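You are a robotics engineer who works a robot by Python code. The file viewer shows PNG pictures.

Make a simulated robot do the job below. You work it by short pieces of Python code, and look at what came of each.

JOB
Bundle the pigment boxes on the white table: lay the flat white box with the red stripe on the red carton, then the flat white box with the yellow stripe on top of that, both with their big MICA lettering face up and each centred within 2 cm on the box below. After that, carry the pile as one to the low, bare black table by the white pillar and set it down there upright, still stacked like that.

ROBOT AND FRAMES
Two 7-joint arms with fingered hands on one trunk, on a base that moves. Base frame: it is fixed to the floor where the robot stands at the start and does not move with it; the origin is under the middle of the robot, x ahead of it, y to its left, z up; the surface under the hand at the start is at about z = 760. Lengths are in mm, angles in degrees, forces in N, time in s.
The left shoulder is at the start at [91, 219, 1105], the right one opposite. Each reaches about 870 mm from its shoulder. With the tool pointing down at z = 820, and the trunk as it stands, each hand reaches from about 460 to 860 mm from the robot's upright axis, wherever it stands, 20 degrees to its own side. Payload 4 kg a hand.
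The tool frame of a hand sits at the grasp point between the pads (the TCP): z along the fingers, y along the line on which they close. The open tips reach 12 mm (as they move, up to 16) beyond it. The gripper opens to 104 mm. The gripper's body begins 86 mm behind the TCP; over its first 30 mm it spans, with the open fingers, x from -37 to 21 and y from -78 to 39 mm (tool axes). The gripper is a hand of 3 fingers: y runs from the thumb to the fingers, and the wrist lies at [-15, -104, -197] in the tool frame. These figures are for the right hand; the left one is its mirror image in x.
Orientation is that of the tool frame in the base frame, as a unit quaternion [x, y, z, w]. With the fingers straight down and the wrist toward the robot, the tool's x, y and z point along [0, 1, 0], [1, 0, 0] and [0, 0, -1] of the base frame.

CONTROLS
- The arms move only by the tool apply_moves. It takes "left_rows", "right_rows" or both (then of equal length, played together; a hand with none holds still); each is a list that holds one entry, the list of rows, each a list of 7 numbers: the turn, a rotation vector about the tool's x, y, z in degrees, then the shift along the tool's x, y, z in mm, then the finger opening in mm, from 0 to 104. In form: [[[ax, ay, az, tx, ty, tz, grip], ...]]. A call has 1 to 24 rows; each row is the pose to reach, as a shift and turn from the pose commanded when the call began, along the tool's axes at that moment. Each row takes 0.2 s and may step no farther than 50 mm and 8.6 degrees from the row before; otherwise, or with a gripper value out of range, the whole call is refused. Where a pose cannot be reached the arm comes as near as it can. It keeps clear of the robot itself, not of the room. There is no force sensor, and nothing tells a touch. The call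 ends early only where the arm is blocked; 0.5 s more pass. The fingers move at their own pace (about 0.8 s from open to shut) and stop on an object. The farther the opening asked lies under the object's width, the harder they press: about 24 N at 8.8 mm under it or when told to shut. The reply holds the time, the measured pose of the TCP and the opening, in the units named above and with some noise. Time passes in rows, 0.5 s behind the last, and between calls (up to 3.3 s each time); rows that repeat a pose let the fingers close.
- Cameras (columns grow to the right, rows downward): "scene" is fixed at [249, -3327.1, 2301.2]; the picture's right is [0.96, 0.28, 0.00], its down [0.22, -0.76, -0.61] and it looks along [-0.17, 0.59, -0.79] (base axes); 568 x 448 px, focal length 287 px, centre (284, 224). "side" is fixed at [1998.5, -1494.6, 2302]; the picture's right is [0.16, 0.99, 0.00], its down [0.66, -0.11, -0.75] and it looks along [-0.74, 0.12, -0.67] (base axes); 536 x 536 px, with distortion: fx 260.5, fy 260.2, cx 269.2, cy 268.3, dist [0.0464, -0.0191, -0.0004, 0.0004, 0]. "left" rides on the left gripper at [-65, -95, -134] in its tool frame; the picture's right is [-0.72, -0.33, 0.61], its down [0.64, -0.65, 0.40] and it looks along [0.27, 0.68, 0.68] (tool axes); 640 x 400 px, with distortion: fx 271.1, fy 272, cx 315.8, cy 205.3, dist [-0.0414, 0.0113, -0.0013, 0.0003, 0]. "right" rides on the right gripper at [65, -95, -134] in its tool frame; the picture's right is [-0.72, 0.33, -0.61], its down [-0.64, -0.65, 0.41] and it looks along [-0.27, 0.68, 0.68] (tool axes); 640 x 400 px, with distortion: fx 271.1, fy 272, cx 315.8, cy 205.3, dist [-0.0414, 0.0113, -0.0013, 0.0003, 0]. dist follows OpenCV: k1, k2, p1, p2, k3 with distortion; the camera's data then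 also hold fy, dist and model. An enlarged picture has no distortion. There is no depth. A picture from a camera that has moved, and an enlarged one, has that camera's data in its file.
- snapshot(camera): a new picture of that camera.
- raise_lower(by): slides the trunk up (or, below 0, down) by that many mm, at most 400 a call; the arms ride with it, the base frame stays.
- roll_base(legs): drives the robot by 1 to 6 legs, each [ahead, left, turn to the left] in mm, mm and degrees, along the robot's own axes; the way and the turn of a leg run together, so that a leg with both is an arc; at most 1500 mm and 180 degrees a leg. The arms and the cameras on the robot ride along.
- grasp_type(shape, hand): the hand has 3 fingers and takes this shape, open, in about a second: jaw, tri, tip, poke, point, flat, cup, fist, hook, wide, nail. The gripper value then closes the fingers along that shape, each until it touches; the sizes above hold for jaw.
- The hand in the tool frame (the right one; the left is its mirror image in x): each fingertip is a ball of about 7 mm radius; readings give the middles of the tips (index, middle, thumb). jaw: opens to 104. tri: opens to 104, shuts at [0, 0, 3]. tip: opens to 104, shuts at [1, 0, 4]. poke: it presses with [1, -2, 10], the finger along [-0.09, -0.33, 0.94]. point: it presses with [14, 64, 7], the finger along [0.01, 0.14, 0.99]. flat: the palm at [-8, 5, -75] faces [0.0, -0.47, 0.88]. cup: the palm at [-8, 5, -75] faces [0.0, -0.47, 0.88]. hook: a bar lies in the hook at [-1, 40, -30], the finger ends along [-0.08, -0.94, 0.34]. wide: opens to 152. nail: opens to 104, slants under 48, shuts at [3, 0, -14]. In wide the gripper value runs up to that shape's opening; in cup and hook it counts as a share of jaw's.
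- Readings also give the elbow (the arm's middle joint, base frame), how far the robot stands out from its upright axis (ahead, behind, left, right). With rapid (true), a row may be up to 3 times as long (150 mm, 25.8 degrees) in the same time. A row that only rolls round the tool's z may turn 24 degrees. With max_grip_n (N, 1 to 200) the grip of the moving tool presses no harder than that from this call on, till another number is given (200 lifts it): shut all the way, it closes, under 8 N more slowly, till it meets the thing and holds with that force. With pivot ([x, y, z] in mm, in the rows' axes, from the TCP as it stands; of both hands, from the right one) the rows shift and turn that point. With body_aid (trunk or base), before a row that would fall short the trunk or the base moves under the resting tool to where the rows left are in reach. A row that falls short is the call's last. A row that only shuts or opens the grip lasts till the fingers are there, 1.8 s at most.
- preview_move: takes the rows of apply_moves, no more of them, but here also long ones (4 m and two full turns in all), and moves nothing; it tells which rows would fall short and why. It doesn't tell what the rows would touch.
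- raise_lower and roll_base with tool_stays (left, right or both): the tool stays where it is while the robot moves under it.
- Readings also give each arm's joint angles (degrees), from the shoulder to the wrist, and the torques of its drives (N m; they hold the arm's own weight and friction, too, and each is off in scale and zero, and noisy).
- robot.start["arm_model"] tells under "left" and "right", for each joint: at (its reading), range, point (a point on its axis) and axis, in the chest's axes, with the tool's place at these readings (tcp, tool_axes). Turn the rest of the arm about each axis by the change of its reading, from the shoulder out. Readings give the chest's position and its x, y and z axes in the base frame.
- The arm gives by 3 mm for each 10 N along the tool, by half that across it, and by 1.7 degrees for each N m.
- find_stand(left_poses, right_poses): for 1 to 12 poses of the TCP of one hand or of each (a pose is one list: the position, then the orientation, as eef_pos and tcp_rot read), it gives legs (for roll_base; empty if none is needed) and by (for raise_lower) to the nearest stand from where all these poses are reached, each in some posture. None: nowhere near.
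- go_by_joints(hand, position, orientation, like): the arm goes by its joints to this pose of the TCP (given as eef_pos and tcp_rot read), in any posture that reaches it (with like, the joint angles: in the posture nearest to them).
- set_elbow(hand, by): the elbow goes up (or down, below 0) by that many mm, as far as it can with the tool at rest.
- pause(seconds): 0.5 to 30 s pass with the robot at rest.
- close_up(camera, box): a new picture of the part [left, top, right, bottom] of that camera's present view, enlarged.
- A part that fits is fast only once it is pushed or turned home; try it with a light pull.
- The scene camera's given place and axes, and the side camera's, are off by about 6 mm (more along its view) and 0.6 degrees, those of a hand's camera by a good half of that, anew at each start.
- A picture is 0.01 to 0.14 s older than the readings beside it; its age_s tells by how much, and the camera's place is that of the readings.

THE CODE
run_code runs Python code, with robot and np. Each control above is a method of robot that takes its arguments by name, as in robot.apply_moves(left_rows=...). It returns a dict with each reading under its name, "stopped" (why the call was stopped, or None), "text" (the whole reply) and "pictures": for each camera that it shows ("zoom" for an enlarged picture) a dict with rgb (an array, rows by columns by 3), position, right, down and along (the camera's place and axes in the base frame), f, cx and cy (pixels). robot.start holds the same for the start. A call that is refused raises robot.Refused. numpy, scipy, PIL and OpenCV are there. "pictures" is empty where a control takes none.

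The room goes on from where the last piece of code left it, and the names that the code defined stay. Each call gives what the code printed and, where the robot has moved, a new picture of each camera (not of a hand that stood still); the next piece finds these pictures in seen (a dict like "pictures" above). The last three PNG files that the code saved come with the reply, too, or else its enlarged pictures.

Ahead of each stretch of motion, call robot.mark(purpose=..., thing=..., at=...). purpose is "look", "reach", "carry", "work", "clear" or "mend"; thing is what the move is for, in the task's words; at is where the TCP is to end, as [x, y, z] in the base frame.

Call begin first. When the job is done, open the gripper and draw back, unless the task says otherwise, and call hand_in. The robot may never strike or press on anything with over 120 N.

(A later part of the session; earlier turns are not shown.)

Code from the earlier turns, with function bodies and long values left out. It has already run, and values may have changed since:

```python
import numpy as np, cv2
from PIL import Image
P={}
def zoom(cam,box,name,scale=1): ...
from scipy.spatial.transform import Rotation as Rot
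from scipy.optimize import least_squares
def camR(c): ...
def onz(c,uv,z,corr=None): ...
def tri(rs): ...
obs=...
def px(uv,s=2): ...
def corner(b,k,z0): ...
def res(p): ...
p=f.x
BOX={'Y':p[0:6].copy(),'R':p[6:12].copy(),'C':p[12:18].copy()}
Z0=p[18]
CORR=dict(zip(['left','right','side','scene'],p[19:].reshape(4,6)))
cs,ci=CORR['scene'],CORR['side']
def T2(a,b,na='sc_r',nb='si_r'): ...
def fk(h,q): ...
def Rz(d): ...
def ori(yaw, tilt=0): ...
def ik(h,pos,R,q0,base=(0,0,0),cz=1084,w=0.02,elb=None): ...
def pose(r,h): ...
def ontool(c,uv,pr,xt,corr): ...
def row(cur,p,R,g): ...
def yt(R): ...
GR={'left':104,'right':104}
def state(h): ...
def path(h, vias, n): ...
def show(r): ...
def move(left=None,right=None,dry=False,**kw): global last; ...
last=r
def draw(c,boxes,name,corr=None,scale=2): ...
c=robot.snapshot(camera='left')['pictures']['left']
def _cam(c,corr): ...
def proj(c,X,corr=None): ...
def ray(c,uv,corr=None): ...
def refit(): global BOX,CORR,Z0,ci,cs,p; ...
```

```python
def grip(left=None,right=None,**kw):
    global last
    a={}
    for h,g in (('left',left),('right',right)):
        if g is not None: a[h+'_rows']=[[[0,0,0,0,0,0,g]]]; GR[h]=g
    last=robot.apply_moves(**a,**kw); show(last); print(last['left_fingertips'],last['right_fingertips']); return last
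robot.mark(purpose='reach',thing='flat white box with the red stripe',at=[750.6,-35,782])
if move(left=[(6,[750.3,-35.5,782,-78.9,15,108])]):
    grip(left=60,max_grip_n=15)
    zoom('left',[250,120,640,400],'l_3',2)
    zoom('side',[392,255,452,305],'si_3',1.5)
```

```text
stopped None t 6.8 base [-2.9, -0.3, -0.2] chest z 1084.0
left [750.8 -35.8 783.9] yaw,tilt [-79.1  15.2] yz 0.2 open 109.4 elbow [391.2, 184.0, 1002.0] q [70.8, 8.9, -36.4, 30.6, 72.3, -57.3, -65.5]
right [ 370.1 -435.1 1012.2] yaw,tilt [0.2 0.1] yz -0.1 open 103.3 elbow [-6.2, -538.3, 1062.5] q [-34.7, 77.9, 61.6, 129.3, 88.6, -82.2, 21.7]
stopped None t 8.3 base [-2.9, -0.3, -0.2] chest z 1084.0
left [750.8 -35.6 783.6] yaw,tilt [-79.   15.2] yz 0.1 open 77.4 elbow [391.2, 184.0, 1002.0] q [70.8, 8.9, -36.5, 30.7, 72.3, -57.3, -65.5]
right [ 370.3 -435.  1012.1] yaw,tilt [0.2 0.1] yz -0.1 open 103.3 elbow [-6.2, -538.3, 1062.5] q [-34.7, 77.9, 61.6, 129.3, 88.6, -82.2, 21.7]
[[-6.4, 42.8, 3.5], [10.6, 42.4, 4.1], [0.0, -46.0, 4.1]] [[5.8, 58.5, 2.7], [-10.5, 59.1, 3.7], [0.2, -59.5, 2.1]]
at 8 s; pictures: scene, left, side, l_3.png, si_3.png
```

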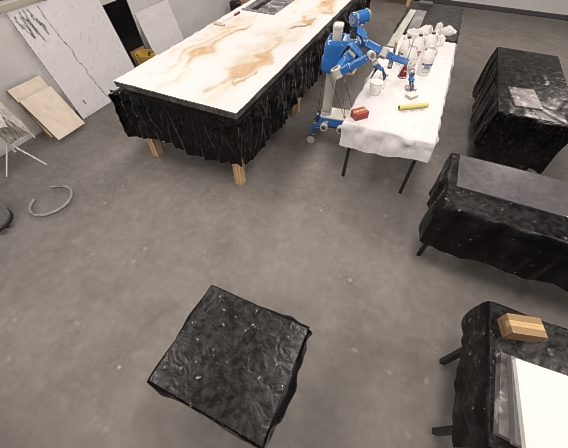

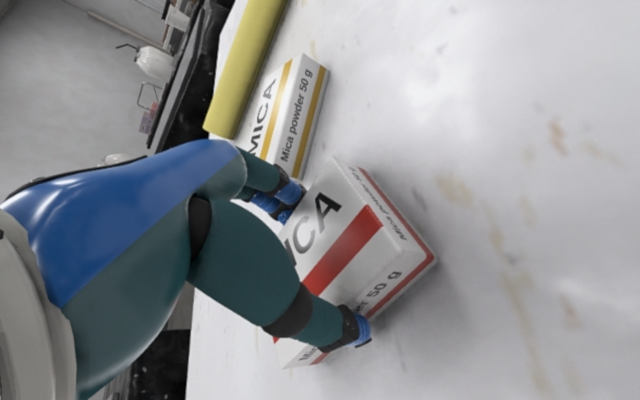

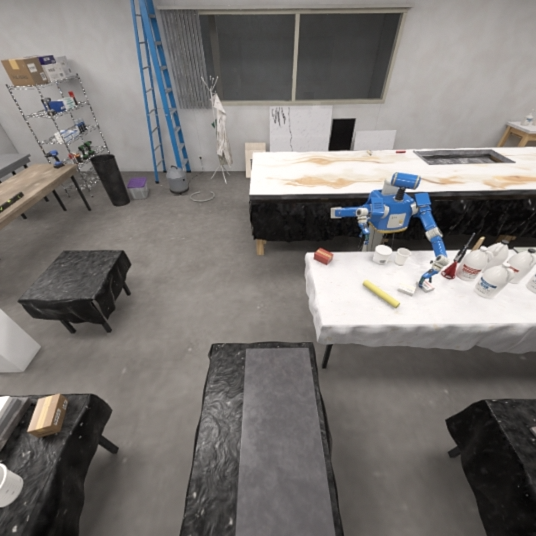

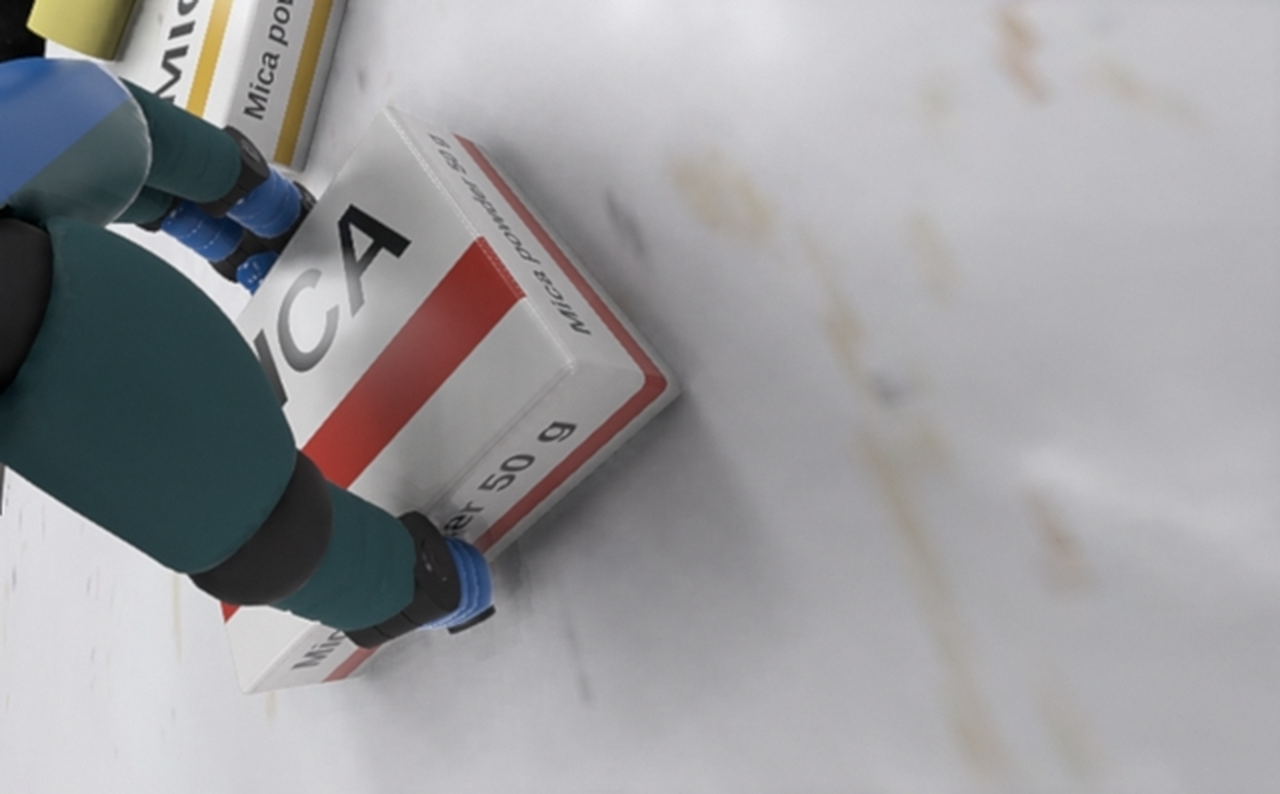

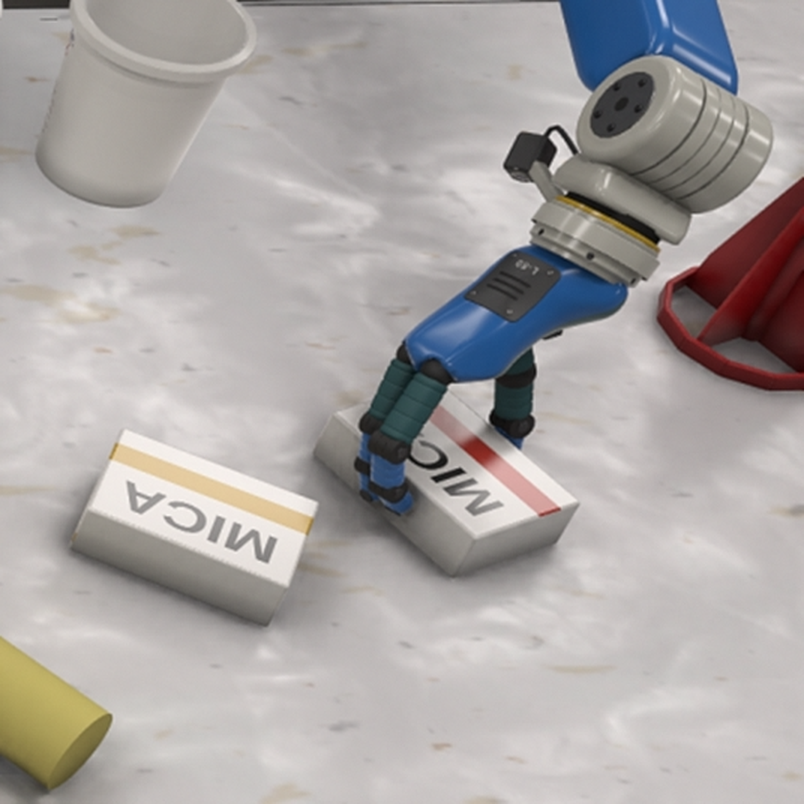

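```python
Lg=pose(last,'left'); print(Lg[0])
robot.mark(purpose='reach',thing='flat white box with the yellow stripe',at=[761,-200,783])
last=robot.grasp_type(shape='wide',hand='right'); GR['right']=152
move(left=[(5,[742,-33,850,-77,15,60]),(15,[640,70,945,-20,15,60])],
     right=[(9,[590,-345,965,-22,0,135]),(18,[757,-202,865,-43.7,0,120])])
c=robot.snapshot(camera='right')['pictures']['right']; P['r2']=c
draw(c,[(BOX['Y'],Z0)],'ov',CORR['right'])
```

```text
[750.8 -35.6 783.6]
right hand would fall short: row 12, 13, 14, 15, 16, 17, 18 (row 12: joint 1, 2 at its end (1 is at the shoulder); short by 38.0 mm and 3.0 degrees; another posture of the arm reaches the last pose; with body_aid the robot looks for a place from which the rows are in reach)
left fingertips at the last pose, as now bent (base frame): [[678.0, 51.0, 939.0], [683.0, 66.0, 943.0], [596.0, 86.0, 940.0]]
right fingertips at the last pose, as now bent (base frame): [[821.0, -254.0, 880.0], [809.0, -266.0, 878.0], [698.0, -144.0, 879.0]]
at 9 s; pictures: scene, right, side, ov.png
```

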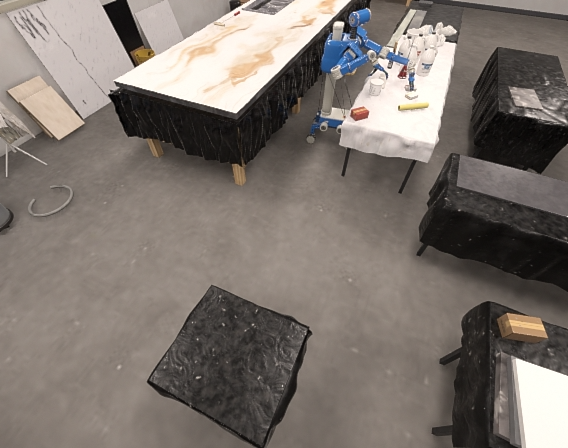

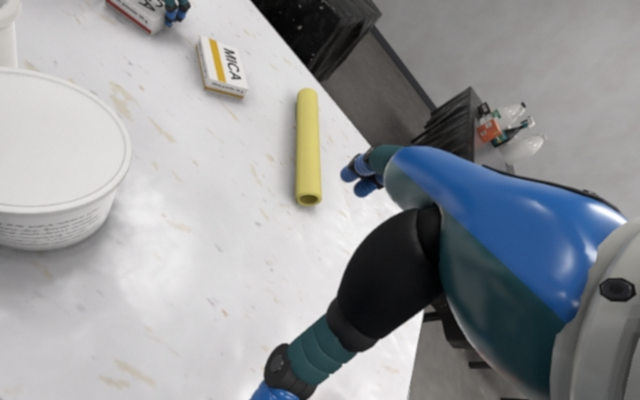

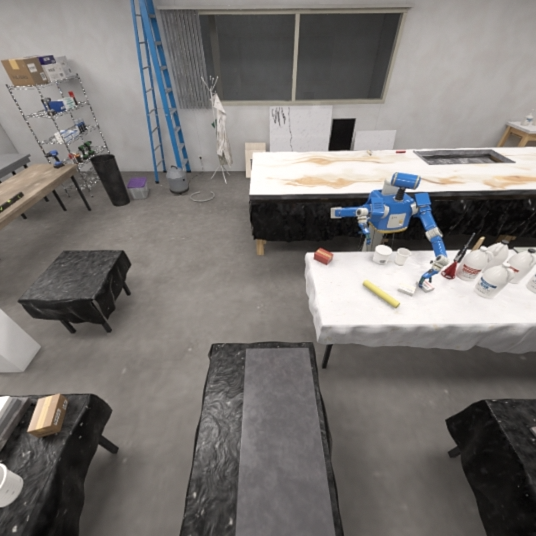

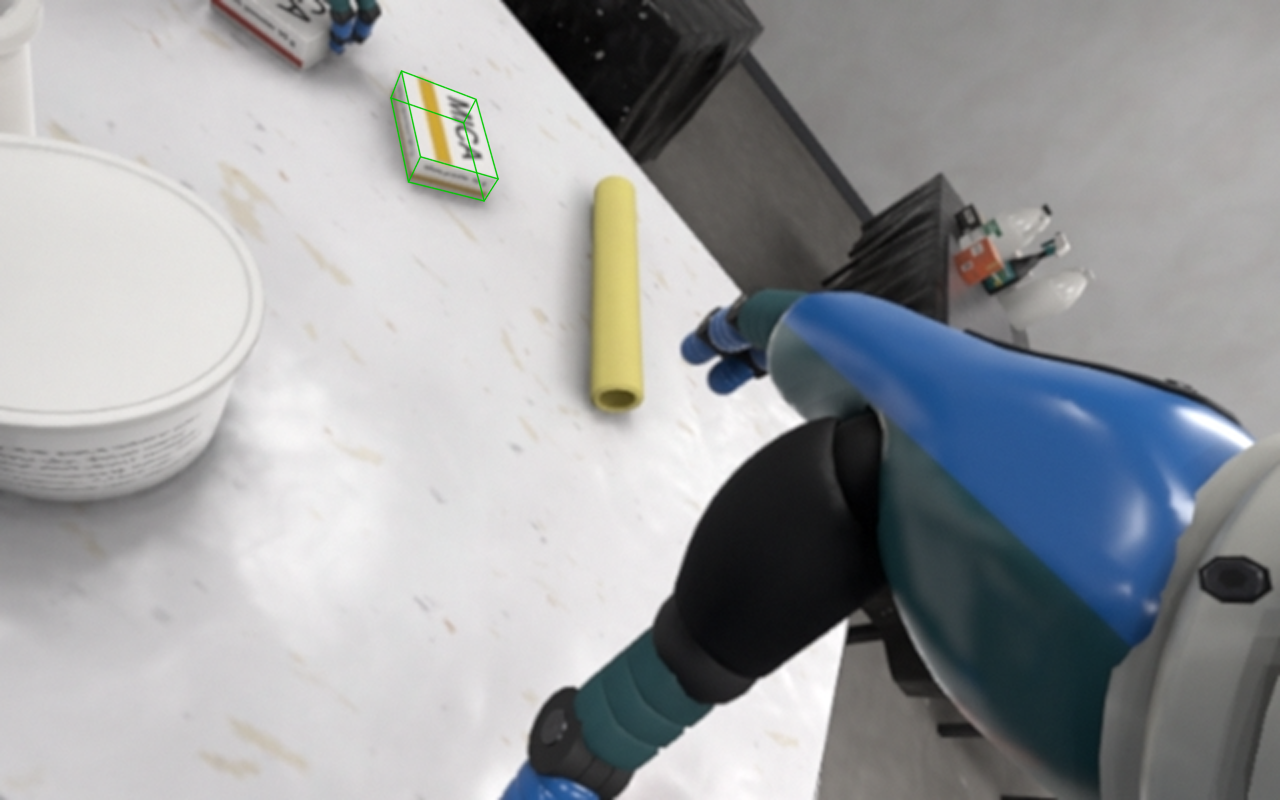

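```python
for name,v in [('straight',[(18,[757,-202,865,-43.7,0,120])]),
  ('to900',[(18,[740,-198,900,-43.7,0,120])]),
  ('low',[(8,[520,-380,900,-15,0,135]),(18,[757,-202,865,-43.7,0,120])]),
  ('tilt',[(8,[540,-370,930,-15,15,135]),(18,[757,-202,865,-43.7,0,120])]),
  ('tilt2',[(18,[757,-202,865,-43.7,15,120])]),
  ('in',[(8,[520,-290,960,-5,0,135]),(18,[757,-202,865,-43.7,0,120])]),
  ]:
    print(name); move(right=v,dry=True)
qs=np.array([70,40,-60,70,60,-80,50.])
for e in (950,1000,1050,1100):
    print(ik('right',[757,-202,865],ori(-43.7,0),qs,w=0.002,elb=e), ik('right',[761,-200,782],ori(-43.7,0),qs,w=0.002,elb=e))
```

```text
straight
right hand would fall short: row 11, 12, 13, 14, 15, 16, 17, 18 (row 11: joint 1, 2 at its end (1 is at the shoulder); short by 19.0 mm and 2.0 degrees; another posture of the arm reaches the last pose; with body_aid the robot looks for a place from which the rows are in reach)
right fingertips at the last pose, as now bent (base frame): [[821.0, -254.0, 880.0], [809.0, -266.0, 878.0], [698.0, -144.0, 879.0]]
to900
right hand would fall short: row 11, 12, 13, 14, 15, 16, 17, 18 (row 11: joint 1, 2 at its end (1 is at the shoulder); short by 6.0 mm and 1.0 degrees; another posture of the arm reaches the last pose; with body_aid the robot looks for a place from which the rows are in reach)
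right fingertips at the last pose, as now bent (base frame): [[804.0, -250.0, 915.0], [792.0, -262.0, 913.0], [681.0, -140.0, 914.0]]
low
right hand would fall short: row 12, 13, 14, 15, 16, 17, 18 (row 12: joint 1, 2 at its end (1 is at the shoulder); short by 28.0 mm and 3.0 degrees; another posture of the arm reaches the last pose; with body_aid the robot looks for a place from which the rows are in reach)
right fingertips at the last pose, as now bent (base frame): [[821.0, -254.0, 880.0], [809.0, -266.0, 878.0], [698.0, -144.0, 879.0]]
tilt
right hand would fall short: row 12, 13, 14, 15, 16, 17, 18 (row 12: joint 1, 2 at its end (1 is at the shoulder); short by 12.0 mm and 1.0 degrees; another posture of the arm reaches the last pose; with body_aid the robot looks for a place from which the rows are in reach)
right fingertips at the last pose, as now bent (base frame): [[821.0, -254.0, 880.0], [809.0, -266.0, 878.0], [698.0, -144.0, 879.0]]
tilt2
right hand would fall short: row 12, 13, 14, 15, 16, 17, 18 (row 12: joint 1, 2 at its end (1 is at the shoulder); short by 33.0 mm and 3.0 degrees; another posture of the arm reaches the last pose; with body_aid the robot looks for a place from which the rows are in reach)
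right fingertips at the last pose, as now bent (base frame): [[818.0, -257.0, 881.0], [807.0, -268.0, 874.0], [695.0, -147.0, 879.0]]
in
right hand would fall short: row 12, 13, 14, 15, 16, 17, 18 (row 12: joint 1, 2 at its end (1 is at the shoulder); short by 31.0 mm and 4.0 degrees; another posture of the arm reaches the last pose; with body_aid the robot looks for a place from which the rows are in reach)
right fingertips at the last pose, as now bent (base frame): [[821.0, -254.0, 880.0], [809.0, -266.0, 878.0], [698.0, -144.0, 879.0]]
(array([ 60. ,  10.5,  -5.5,  57.9, -11.5, -93.6,  53.4]), 0.0, array([ 375.8, -220.8,  956.9])) (array([ 58.3,  16.9, -25.5,  50.8,   4.6, -84.1,  66.7]), 0.0, array([ 372.2, -249.1,  952.8]))
(array([ 65.4,  25.9, -35.7,  58.3,  19.4, -92.5,  69.8]), 0.0, array([ 386.9, -281.9, 1001.3])) (array([ 66.4,  27.2, -54.2,  51.3,  30.7, -80.1,  79.5]), 0.0, array([ 386.5, -282.6, 1000.5]))
(array([ 73.6,  33.9, -58.3,  58.7,  39.9, -86.8,  80. ]), 0.0, array([ 393.2, -304.7, 1050.2])) (array([ 76.2,  31.6, -79.2,  51.6,  51.3, -72.8,  88.2]), 0.0, array([ 397.4, -288. , 1049.4]))
(array([ 83.4,  37.7, -79.9,  59. ,  57.2, -78.9,  87. ]), 0.0, array([ 396.9, -307.1, 1099.4])) (array([  87.4,   31.2, -105.5,   51.6,   72.3,  -62.6,   94.1]), 0.0, array([ 405.2, -270.6, 1098.2]))
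at 9 s; pictures: scene, side
```

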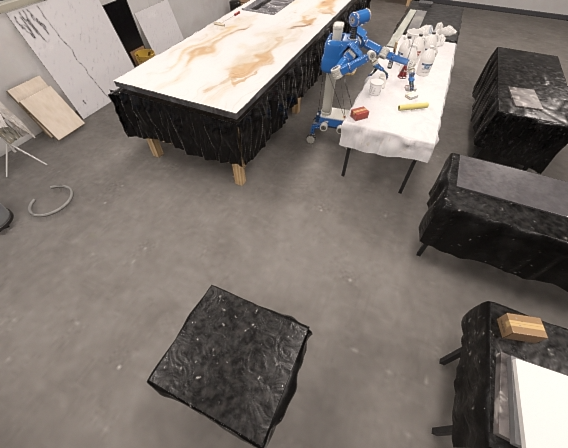

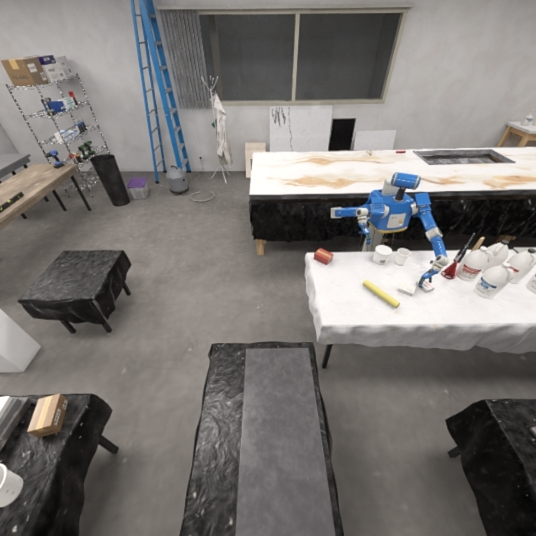

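```python
q0=np.array(last['right_joint angles']); ch=np.array(last['chest position'])
for tgt in ([757,-202,870],):
  for e in (1030,1070):
    q1=ik('right',tgt,ori(-43.7,0),qs,w=0.002,elb=e)[0]; print(q1)
    for s in np.linspace(0,1,11):
        pp,R,pts=fk('right',q0+(q1-q0)*s); print(round(s,1),pp+ch,'z',np.round(R[:,2],2).tolist(),'elbow',pts[3]+ch,'wrist',pts[5]+ch)
```

```text
[ 70.1  31.1 -48.4  58.7  31.6 -90.1  75.7]
0.0 [ 369.8 -433.7 1015.2] z [0.0, -0.0, -1.0] elbow [  -5.3 -538.3 1063.1] wrist [ 264.9 -448.4 1212.3]
0.1 [ 400.  -464.9  992.6] z [0.03, 0.15, -0.99] elbow [  14.2 -536.4 1023.5] wrist [ 288.3 -489.9 1184.9]
0.2 [ 435.3 -481.2  958.9] z [0.05, 0.28, -0.96] elbow [  44.5 -530.5  987.1] wrist [ 322.2 -517.5 1148.5]
0.3 [ 476.7 -478.9  919.3] z [0.04, 0.4, -0.92] elbow [  84.2 -519.8  956.9] wrist [ 367.5 -526.7 1108.6]
0.4 [ 522.6 -457.3  880.1] z [0.02, 0.48, -0.88] elbow [ 131.1 -503.7  935.3] wrist [ 422.  -514.6 1071.5]
0.5 [ 569.6 -419.2  846.6] z [-0.03, 0.52, -0.86] elbow [ 182.4 -481.9  924.1] wrist [ 481.2 -481.  1042.6]
0.6 [ 614.3 -370.3  822.7] z [-0.08, 0.51, -0.86] elbow [ 235.  -454.5  924.5] wrist [ 539.1 -428.5 1025.2]
0.7 [ 654.5 -318.1  810.7] z [-0.12, 0.45, -0.88] elbow [ 285.4 -421.8  936.4] wrist [ 589.8 -362.  1020.4]
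0.8 [ 690.5 -270.   812.5] z [-0.13, 0.35, -0.93] elbow [ 330.5 -384.6  959.2] wrist [ 629.3 -287.6 1027. ]
0.9 [ 724.  -231.   830.9] z [-0.1, 0.19, -0.98] elbow [ 367.4 -343.8  991.3] wrist [ 656.1 -212.2 1043.2]
1.0 [ 756.9 -202.8  870. ] z [-0.0, 0.0, -1.0] elbow [ 394.1 -300.5 1030.6] wrist [ 671.  -141.5 1067.2]
[ 77.2  35.9 -65.7  59.   46.4 -84.6  82.5]
0.0 [ 369.8 -433.7 1015.2] z [0.0, -0.0, -1.0] elbow [  -5.3 -538.3 1063.1] wrist [ 264.9 -448.4 1212.3]
0.1 [ 402.2 -453.7  987.9] z [0.01, 0.18, -0.98] elbow [  17.8 -537.1 1024.5] wrist [ 293.9 -486.4 1180.9]
0.2 [ 440.6 -457.8  952. ] z [0.01, 0.34, -0.94] elbow [  51.4 -531.8  990. ] wrist [ 333.7 -508.5 1141.9]
0.3 [ 484.3 -443.5  912.8] z [-0.01, 0.46, -0.89] elbow [  94.1 -521.6  962.7] wrist [ 383.9 -510.3 1101.2]
0.4 [ 530.3 -411.6  875.4] z [-0.05, 0.54, -0.84] elbow [ 143.3 -506.   944.9] wrist [ 441.  -490.1 1064.9]
0.5 [ 574.8 -366.6  844.1] z [-0.1, 0.57, -0.81] elbow [ 196.  -484.7  938.3] wrist [ 499.6 -449.3 1037.8]
0.6 [ 614.8 -316.1  821.1] z [-0.16, 0.56, -0.82] elbow [ 248.8 -457.9  943.7] wrist [ 553.5 -392.5 1022.2]
0.7 [ 650.2 -268.5  808.5] z [-0.19, 0.49, -0.85] elbow [ 298.2 -426.1  960.9] wrist [ 598.3 -326.4 1018.2]
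0.8 [ 683.5 -231.6  808.6] z [-0.19, 0.37, -0.91] elbow [ 341.2 -390.3  988.9] wrist [ 632.  -258.3 1024.7]
0.9 [ 718.4 -209.8  826.6] z [-0.13, 0.2, -0.97] elbow [ 375.  -351.4 1026. ] wrist [ 655.5 -195.1 1040.8]
1.0 [ 756.9 -202.8  870. ] z [-0.0, 0.0, -1.0] elbow [ 397.8 -310.8 1069.9] wrist [ 671.  -141.5 1067.2]
at 9 s; pictures: none, as the robot has not moved
```

```python
robot.mark(purpose='carry',thing='flat white box with the red stripe',at=[640,70,945])
r=move(left=[(5,[742,-33,850,-77,15,60]),(15,[640,70,945,-20,15,60])])
q1=ik('right',[740,-205,950],ori(-43.7,0),qs,w=0.002,elb=1080)[0]; print(q1)
for s in np.linspace(0,1,6):
    pp,R,pts=fk('right',q0+(q1-q0)*s); print(round(s,1),pp+ch,'elbow',pts[3]+ch)
if r and r['left_opening']>70:
    robot.mark(purpose='reach',thing='flat white box with the yellow stripe',at=[761,-200,783])
    last=robot.go_by_joints(hand='right',position=[740,-205,950],orientation=Rot.from_matrix(ori(-43.7,0)).as_quat().tolist(),like=[float(v) for v in q1]); show(last)
    c=robot.snapshot(camera='right')['pictures']['right']; P['r2']=c
    draw(c,[(BOX['Y'],Z0)],'ov',CORR['right'])
```

```text
stopped None t 12.8 base [-2.9, -0.3, -0.2] chest z 1083.9
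left [638.6  71.7 944.6] yaw,tilt [-19.6  15. ] yz -0.3 open 77.5 elbow [380.8, 326.2, 1008.6] q [64.9, 34.5, -40.9, 98.2, 39.2, -95.3, 31.5]
right [ 370.3 -434.8 1012.2] yaw,tilt [0.2 0.1] yz -0.1 open 151.8 elbow [-6.2, -538.3, 1062.5] q [-34.6, 78.0, 61.7, 129.1, 88.7, -82.2, 21.6]
[ 77.2  37.9 -52.2  65.7  40.9 -96.7  76.9]
0.0 [ 369.8 -433.7 1015.2] elbow [  -5.3 -538.3 1063.1]
0.2 [ 434.3 -463.6  967. ] elbow [  51.1 -532.8  993.4]
0.4 [ 520.1 -430.5  908.9] elbow [ 141.6 -509.4  951.1]
0.6 [ 607.8 -347.7  874.6] elbow [ 245.9 -464.7  951.7]
0.8 [ 679.8 -259.5  882. ] elbow [ 337.9 -400.3  998.1]
1.0 [ 739.9 -205.8  950. ] elbow [ 395.  -322.6 1080.3]
stopped None t 17.7 base [-2.9, -0.3, -0.2] chest z 1080.4
left [638.8  72.  944.9] yaw,tilt [-19.9  14.8] yz -0.3 open 76.6 elbow [382.7, 327.1, 1012.5] q [65.0, 34.4, -40.4, 98.4, 39.3, -95.7, 31.2]
right [ 740.1 -204.4  949.3] yaw,tilt [-43.6  -0.1] yz -0.2 open 151.8 elbow [394.5, -324.0, 1082.2] q [78.5, 38.9, -53.8, 66.4, 42.7, -96.9, 77.5]
at 18 s; pictures: scene, right, left, side, ov.png
```

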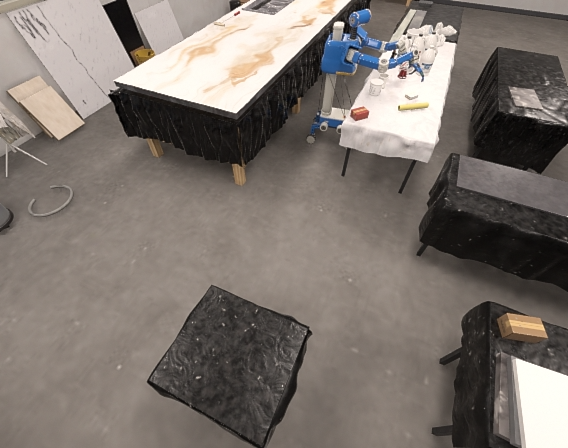

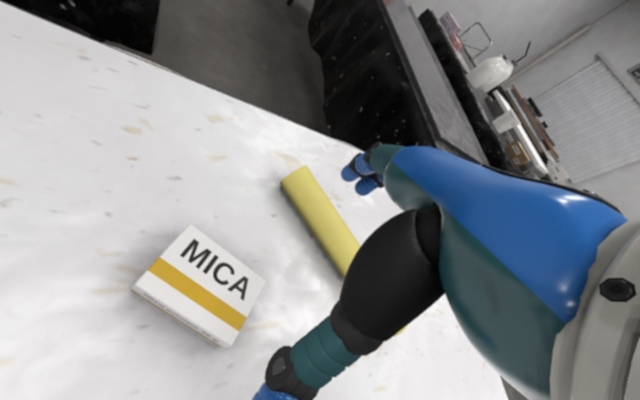

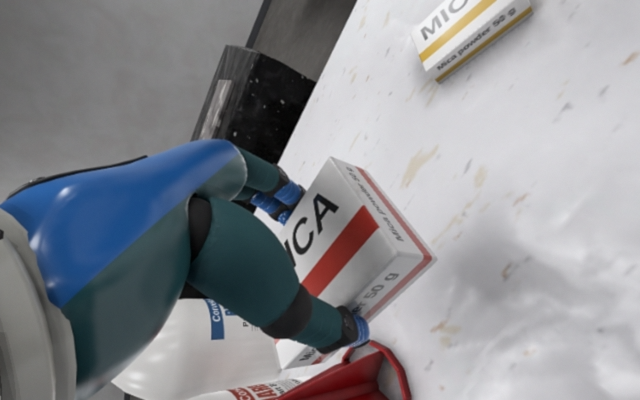

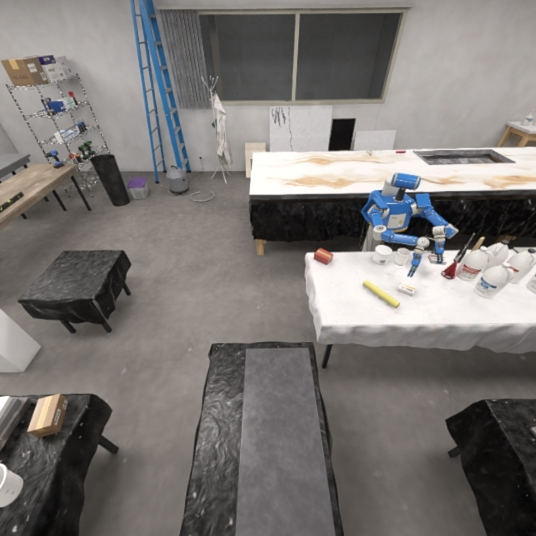

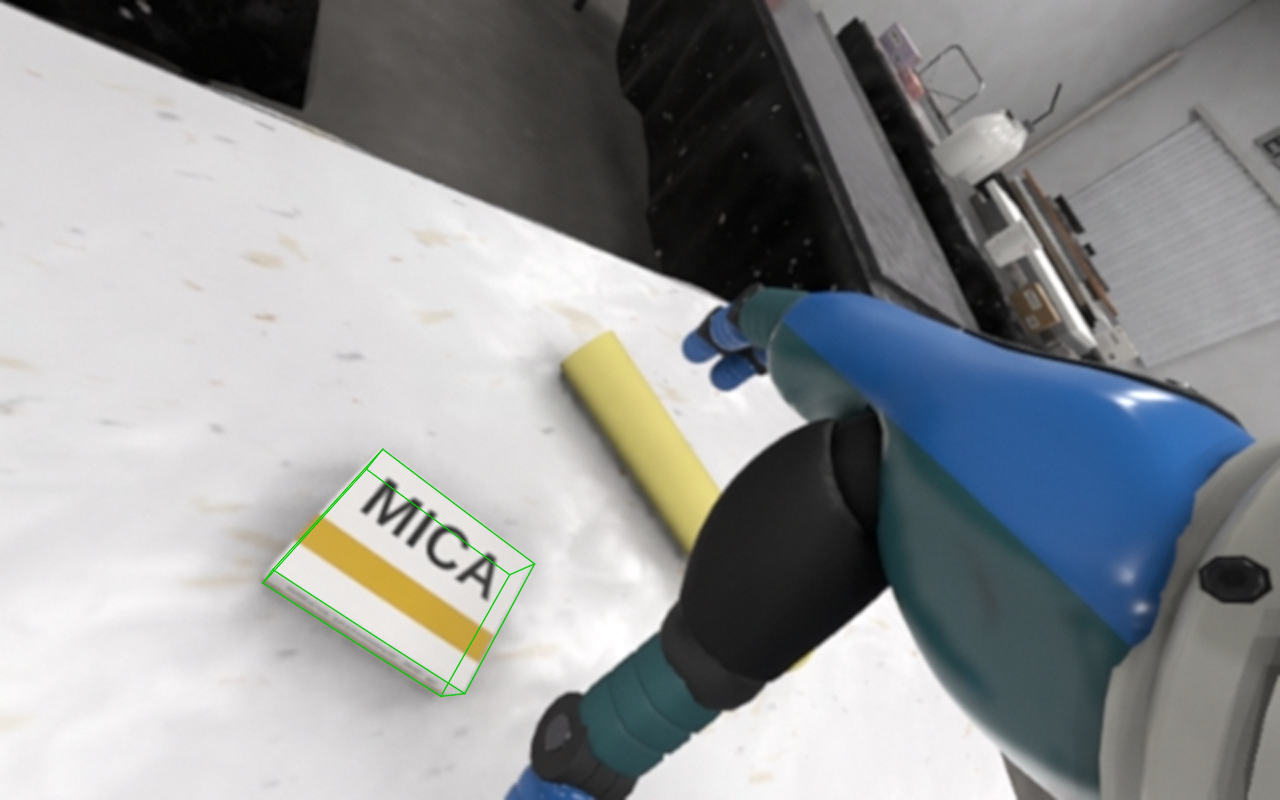

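```python
zoom('right',[110,205,290,365],'r_2',2)
if move(right=[(5,[759,-200,845,-43.7,0,122]),(10,[761,-199.5,782,-43.7,0,108])]):
    grip(right=60,max_grip_n=15)
    Rg=pose(last,'right')
    zoom('right',[0,120,390,400],'r_3',2)
```

```text
stopped None t 20.2 base [-2.9, -0.3, -0.2] chest z 1084.3
left [638.9  72.  945. ] yaw,tilt [-19.9  14.8] yz -0.3 open 79.9 elbow [378.9, 327.5, 1010.7] q [64.6, 34.4, -40.6, 98.5, 39.1, -95.4, 31.4]
right [ 761.4 -200.8  783.1] yaw,tilt [-43.6  -0.2] yz -0.1 open 106.0 elbow [390.9, -293.5, 1010.2] q [68.0, 29.1, -58.5, 52.8, 34.5, -79.8, 81.4]
stopped None t 21.8 base [-2.9, -0.3, -0.2] chest z 1084.3
left [639.   72.1 944.8] yaw,tilt [-19.9  14.8] yz -0.3 open 79.9 elbow [378.9, 327.5, 1010.7] q [64.6, 34.4, -40.6, 98.5, 39.1, -95.4, 31.4]
right [ 761.8 -200.5  783.3] yaw,tilt [-43.6  -0.1] yz -0.2 open 74.8 elbow [390.9, -293.5, 1010.2] q [68.1, 29.0, -58.5, 52.7, 34.5, -79.8, 81.3]
[[-6.4, 42.9, 4.8], [10.8, 44.2, 4.6], [-0.9, -46.1, 4.9]] [[6.4, 44.5, 4.3], [-10.6, 44.8, 3.5], [-0.1, -45.0, 3.5]]
at 22 s; pictures: scene, right, left, side, r_2.png, r_3.png
```

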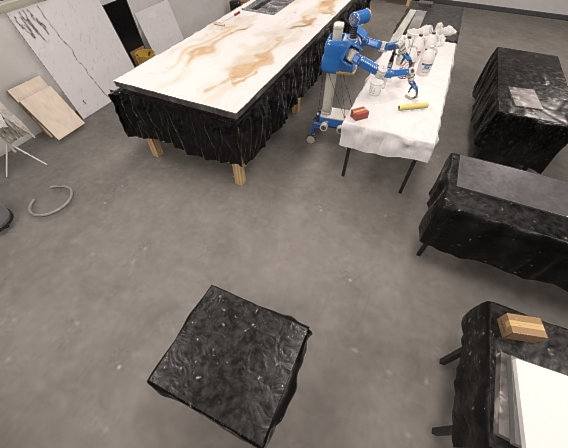

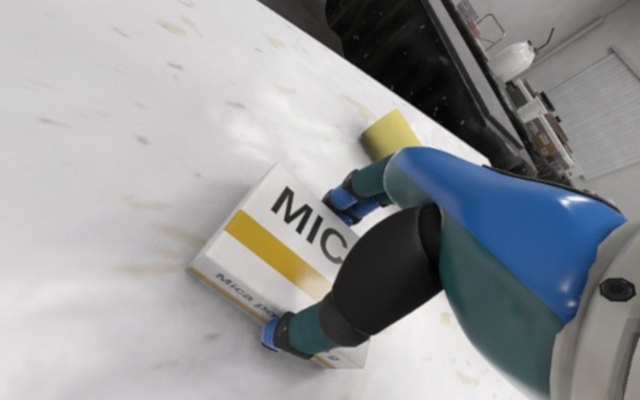

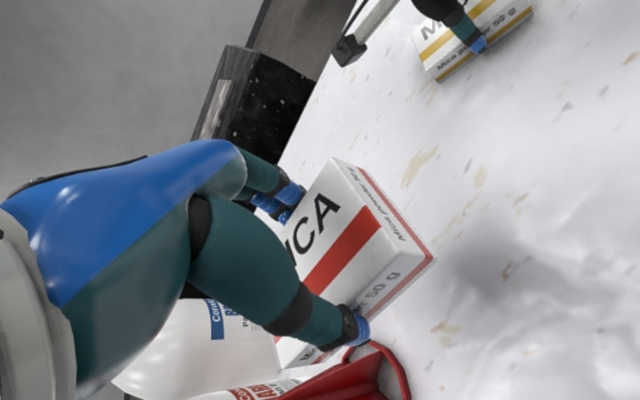

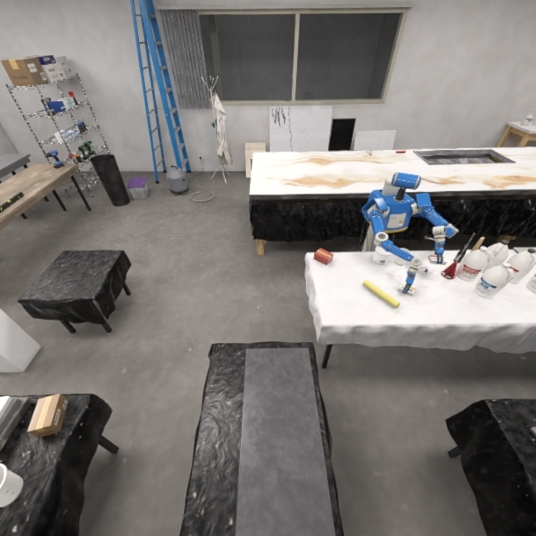

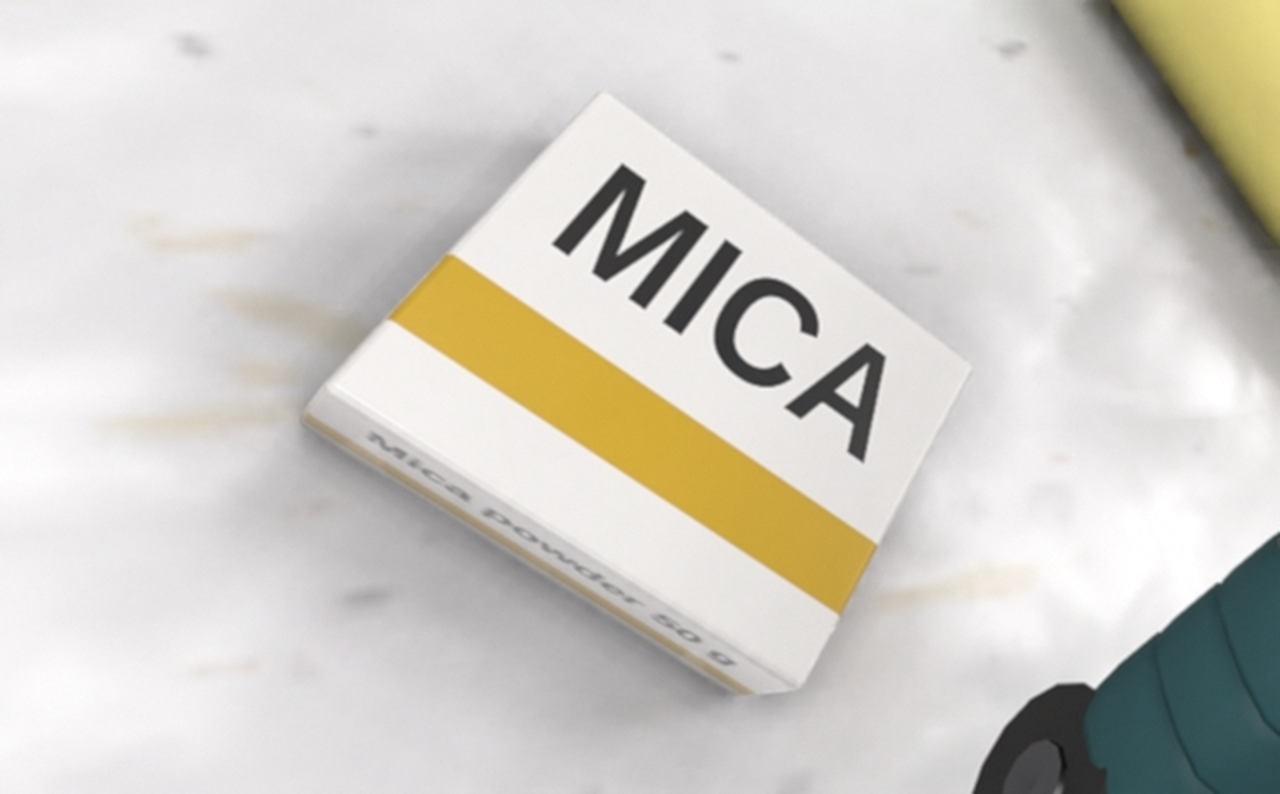

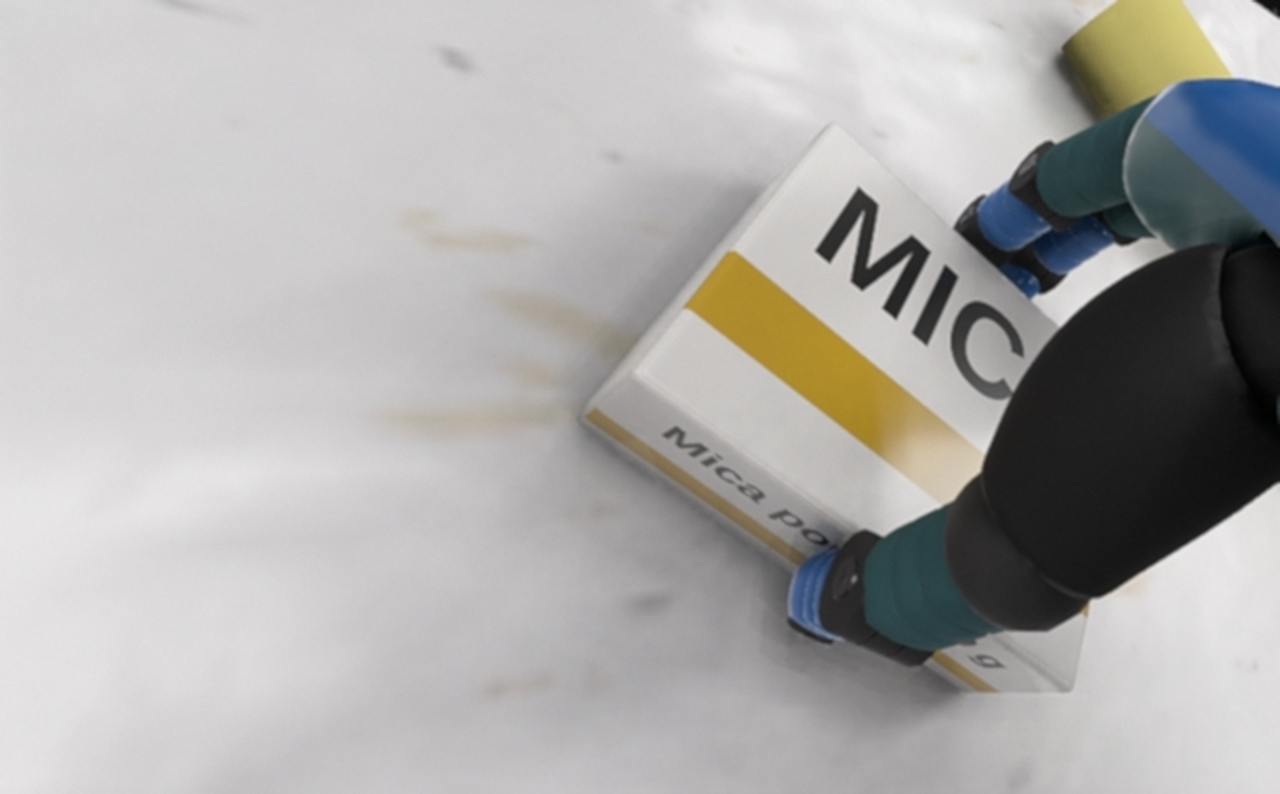

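```python
def leg(a,b):
    th=np.radians((b[2]-a[2]+180)%360-180); d=Rz(-a[2])[:2,:2]@(np.array(b[:2])-np.array(a[:2]))
    if abs(th)>1e-6: d=Rz(-np.degrees(th)/2)[:2,:2]@d*(th/2)/np.sin(th/2)
    return [float(d[0]),float(d[1]),float(np.degrees(th))]
robot.mark(purpose='carry',thing='flat white box with the yellow stripe',at=[640,-255,950])
r=move(right=[(4,[755,-203,850,-41,0,60]),(11,[640,-255,950,-3,0,60])])
if r and r['right_opening']>68:
    S1=(280-640*.640,-720.5+640*.768,-50.2)
    lg=leg(last['robot x, y, heading'],S1); print(S1,lg)
    robot.mark(purpose='carry',thing='flat white box with the red stripe',at=[335,-675,945])
    last=robot.roll_base(legs=[lg]); show(last); print(last['stands out'])
```

```text
stopped None t 24.6 base [-2.9, -0.3, -0.2] chest z 1080.1
left [639.1  71.4 944.7] yaw,tilt [-19.9  15. ] yz -0.3 open 78.3 elbow [381.8, 326.1, 1008.6] q [65.0, 34.4, -40.4, 98.3, 39.3, -95.7, 31.2]
right [ 638.1 -253.   949.1] yaw,tilt [-3.2 -0.2] yz 0.3 open 74.1 elbow [289.6, -469.9, 1075.5] q [61.5, 67.2, -44.8, 102.8, 60.5, -78.5, 49.5]
(-129.60000000000002, -228.98000000000002, -50.2) [-17.834936379964823, -269.32711603767046, -50.0]
stopped None t 27.9 base [-126.8, -232.2, -49.6] chest z 1079.7
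left [ 339.1 -674.   945.6] yaw,tilt [-69.4  15.1] yz -0.2 open 79.0 elbow [368.8, -309.8, 1010.3] q [65.0, 34.4, -40.5, 98.5, 39.1, -95.6, 31.3]
right [  90.9 -883.4  946.7] yaw,tilt [-52.9   0. ] yz 0.3 open 72.7 elbow [-293.9, -755.1, 1078.5] q [61.5, 67.1, -44.8, 102.8, 60.5, -78.5, 49.6]
[710.0, 344.0, 398.0, 547.0]
at 28 s; pictures: scene, right, left, side
```

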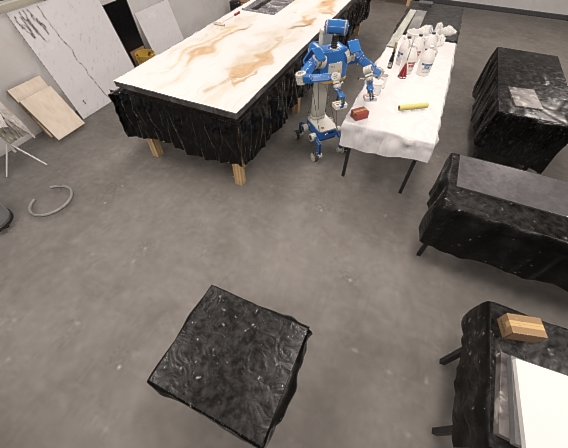

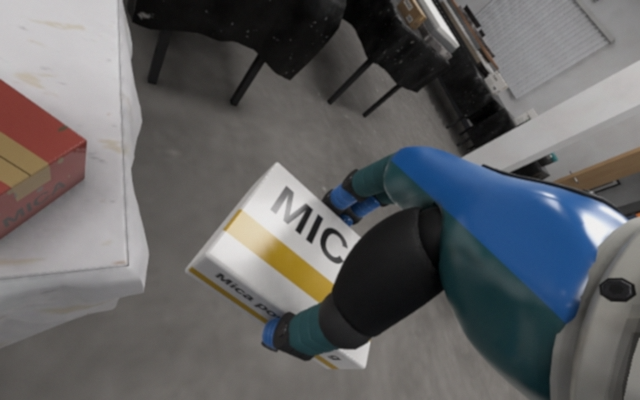

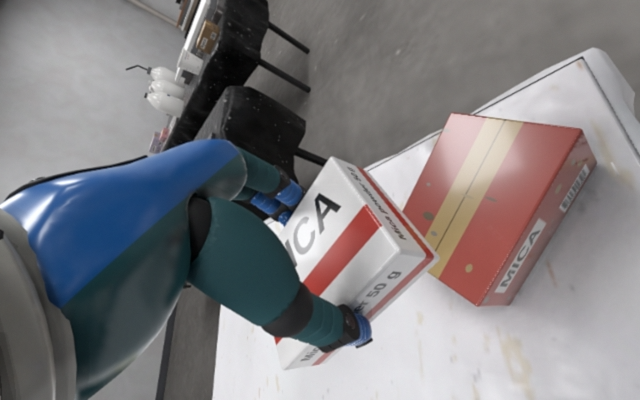

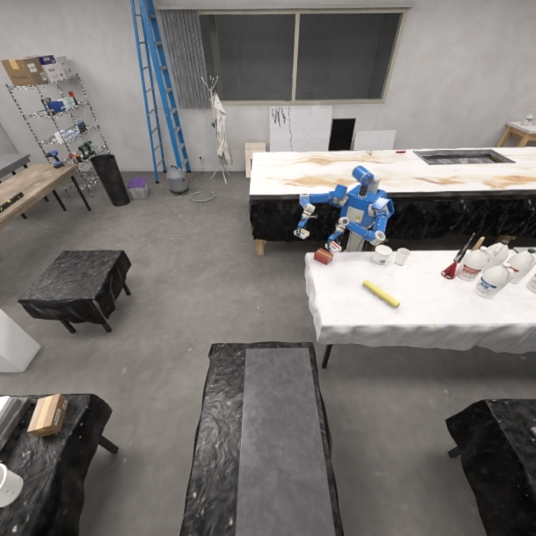

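```python
zoom('left',[260,90,620,380],'l_4',2)
zoom('right',[0,50,380,380],'r_4',2)
draw(P['l_4'],[(BOX['C'],Z0)],'ov',CORR['left'])
```

```text
at 28 s; pictures: l_4.png, r_4.png, ov.png
```

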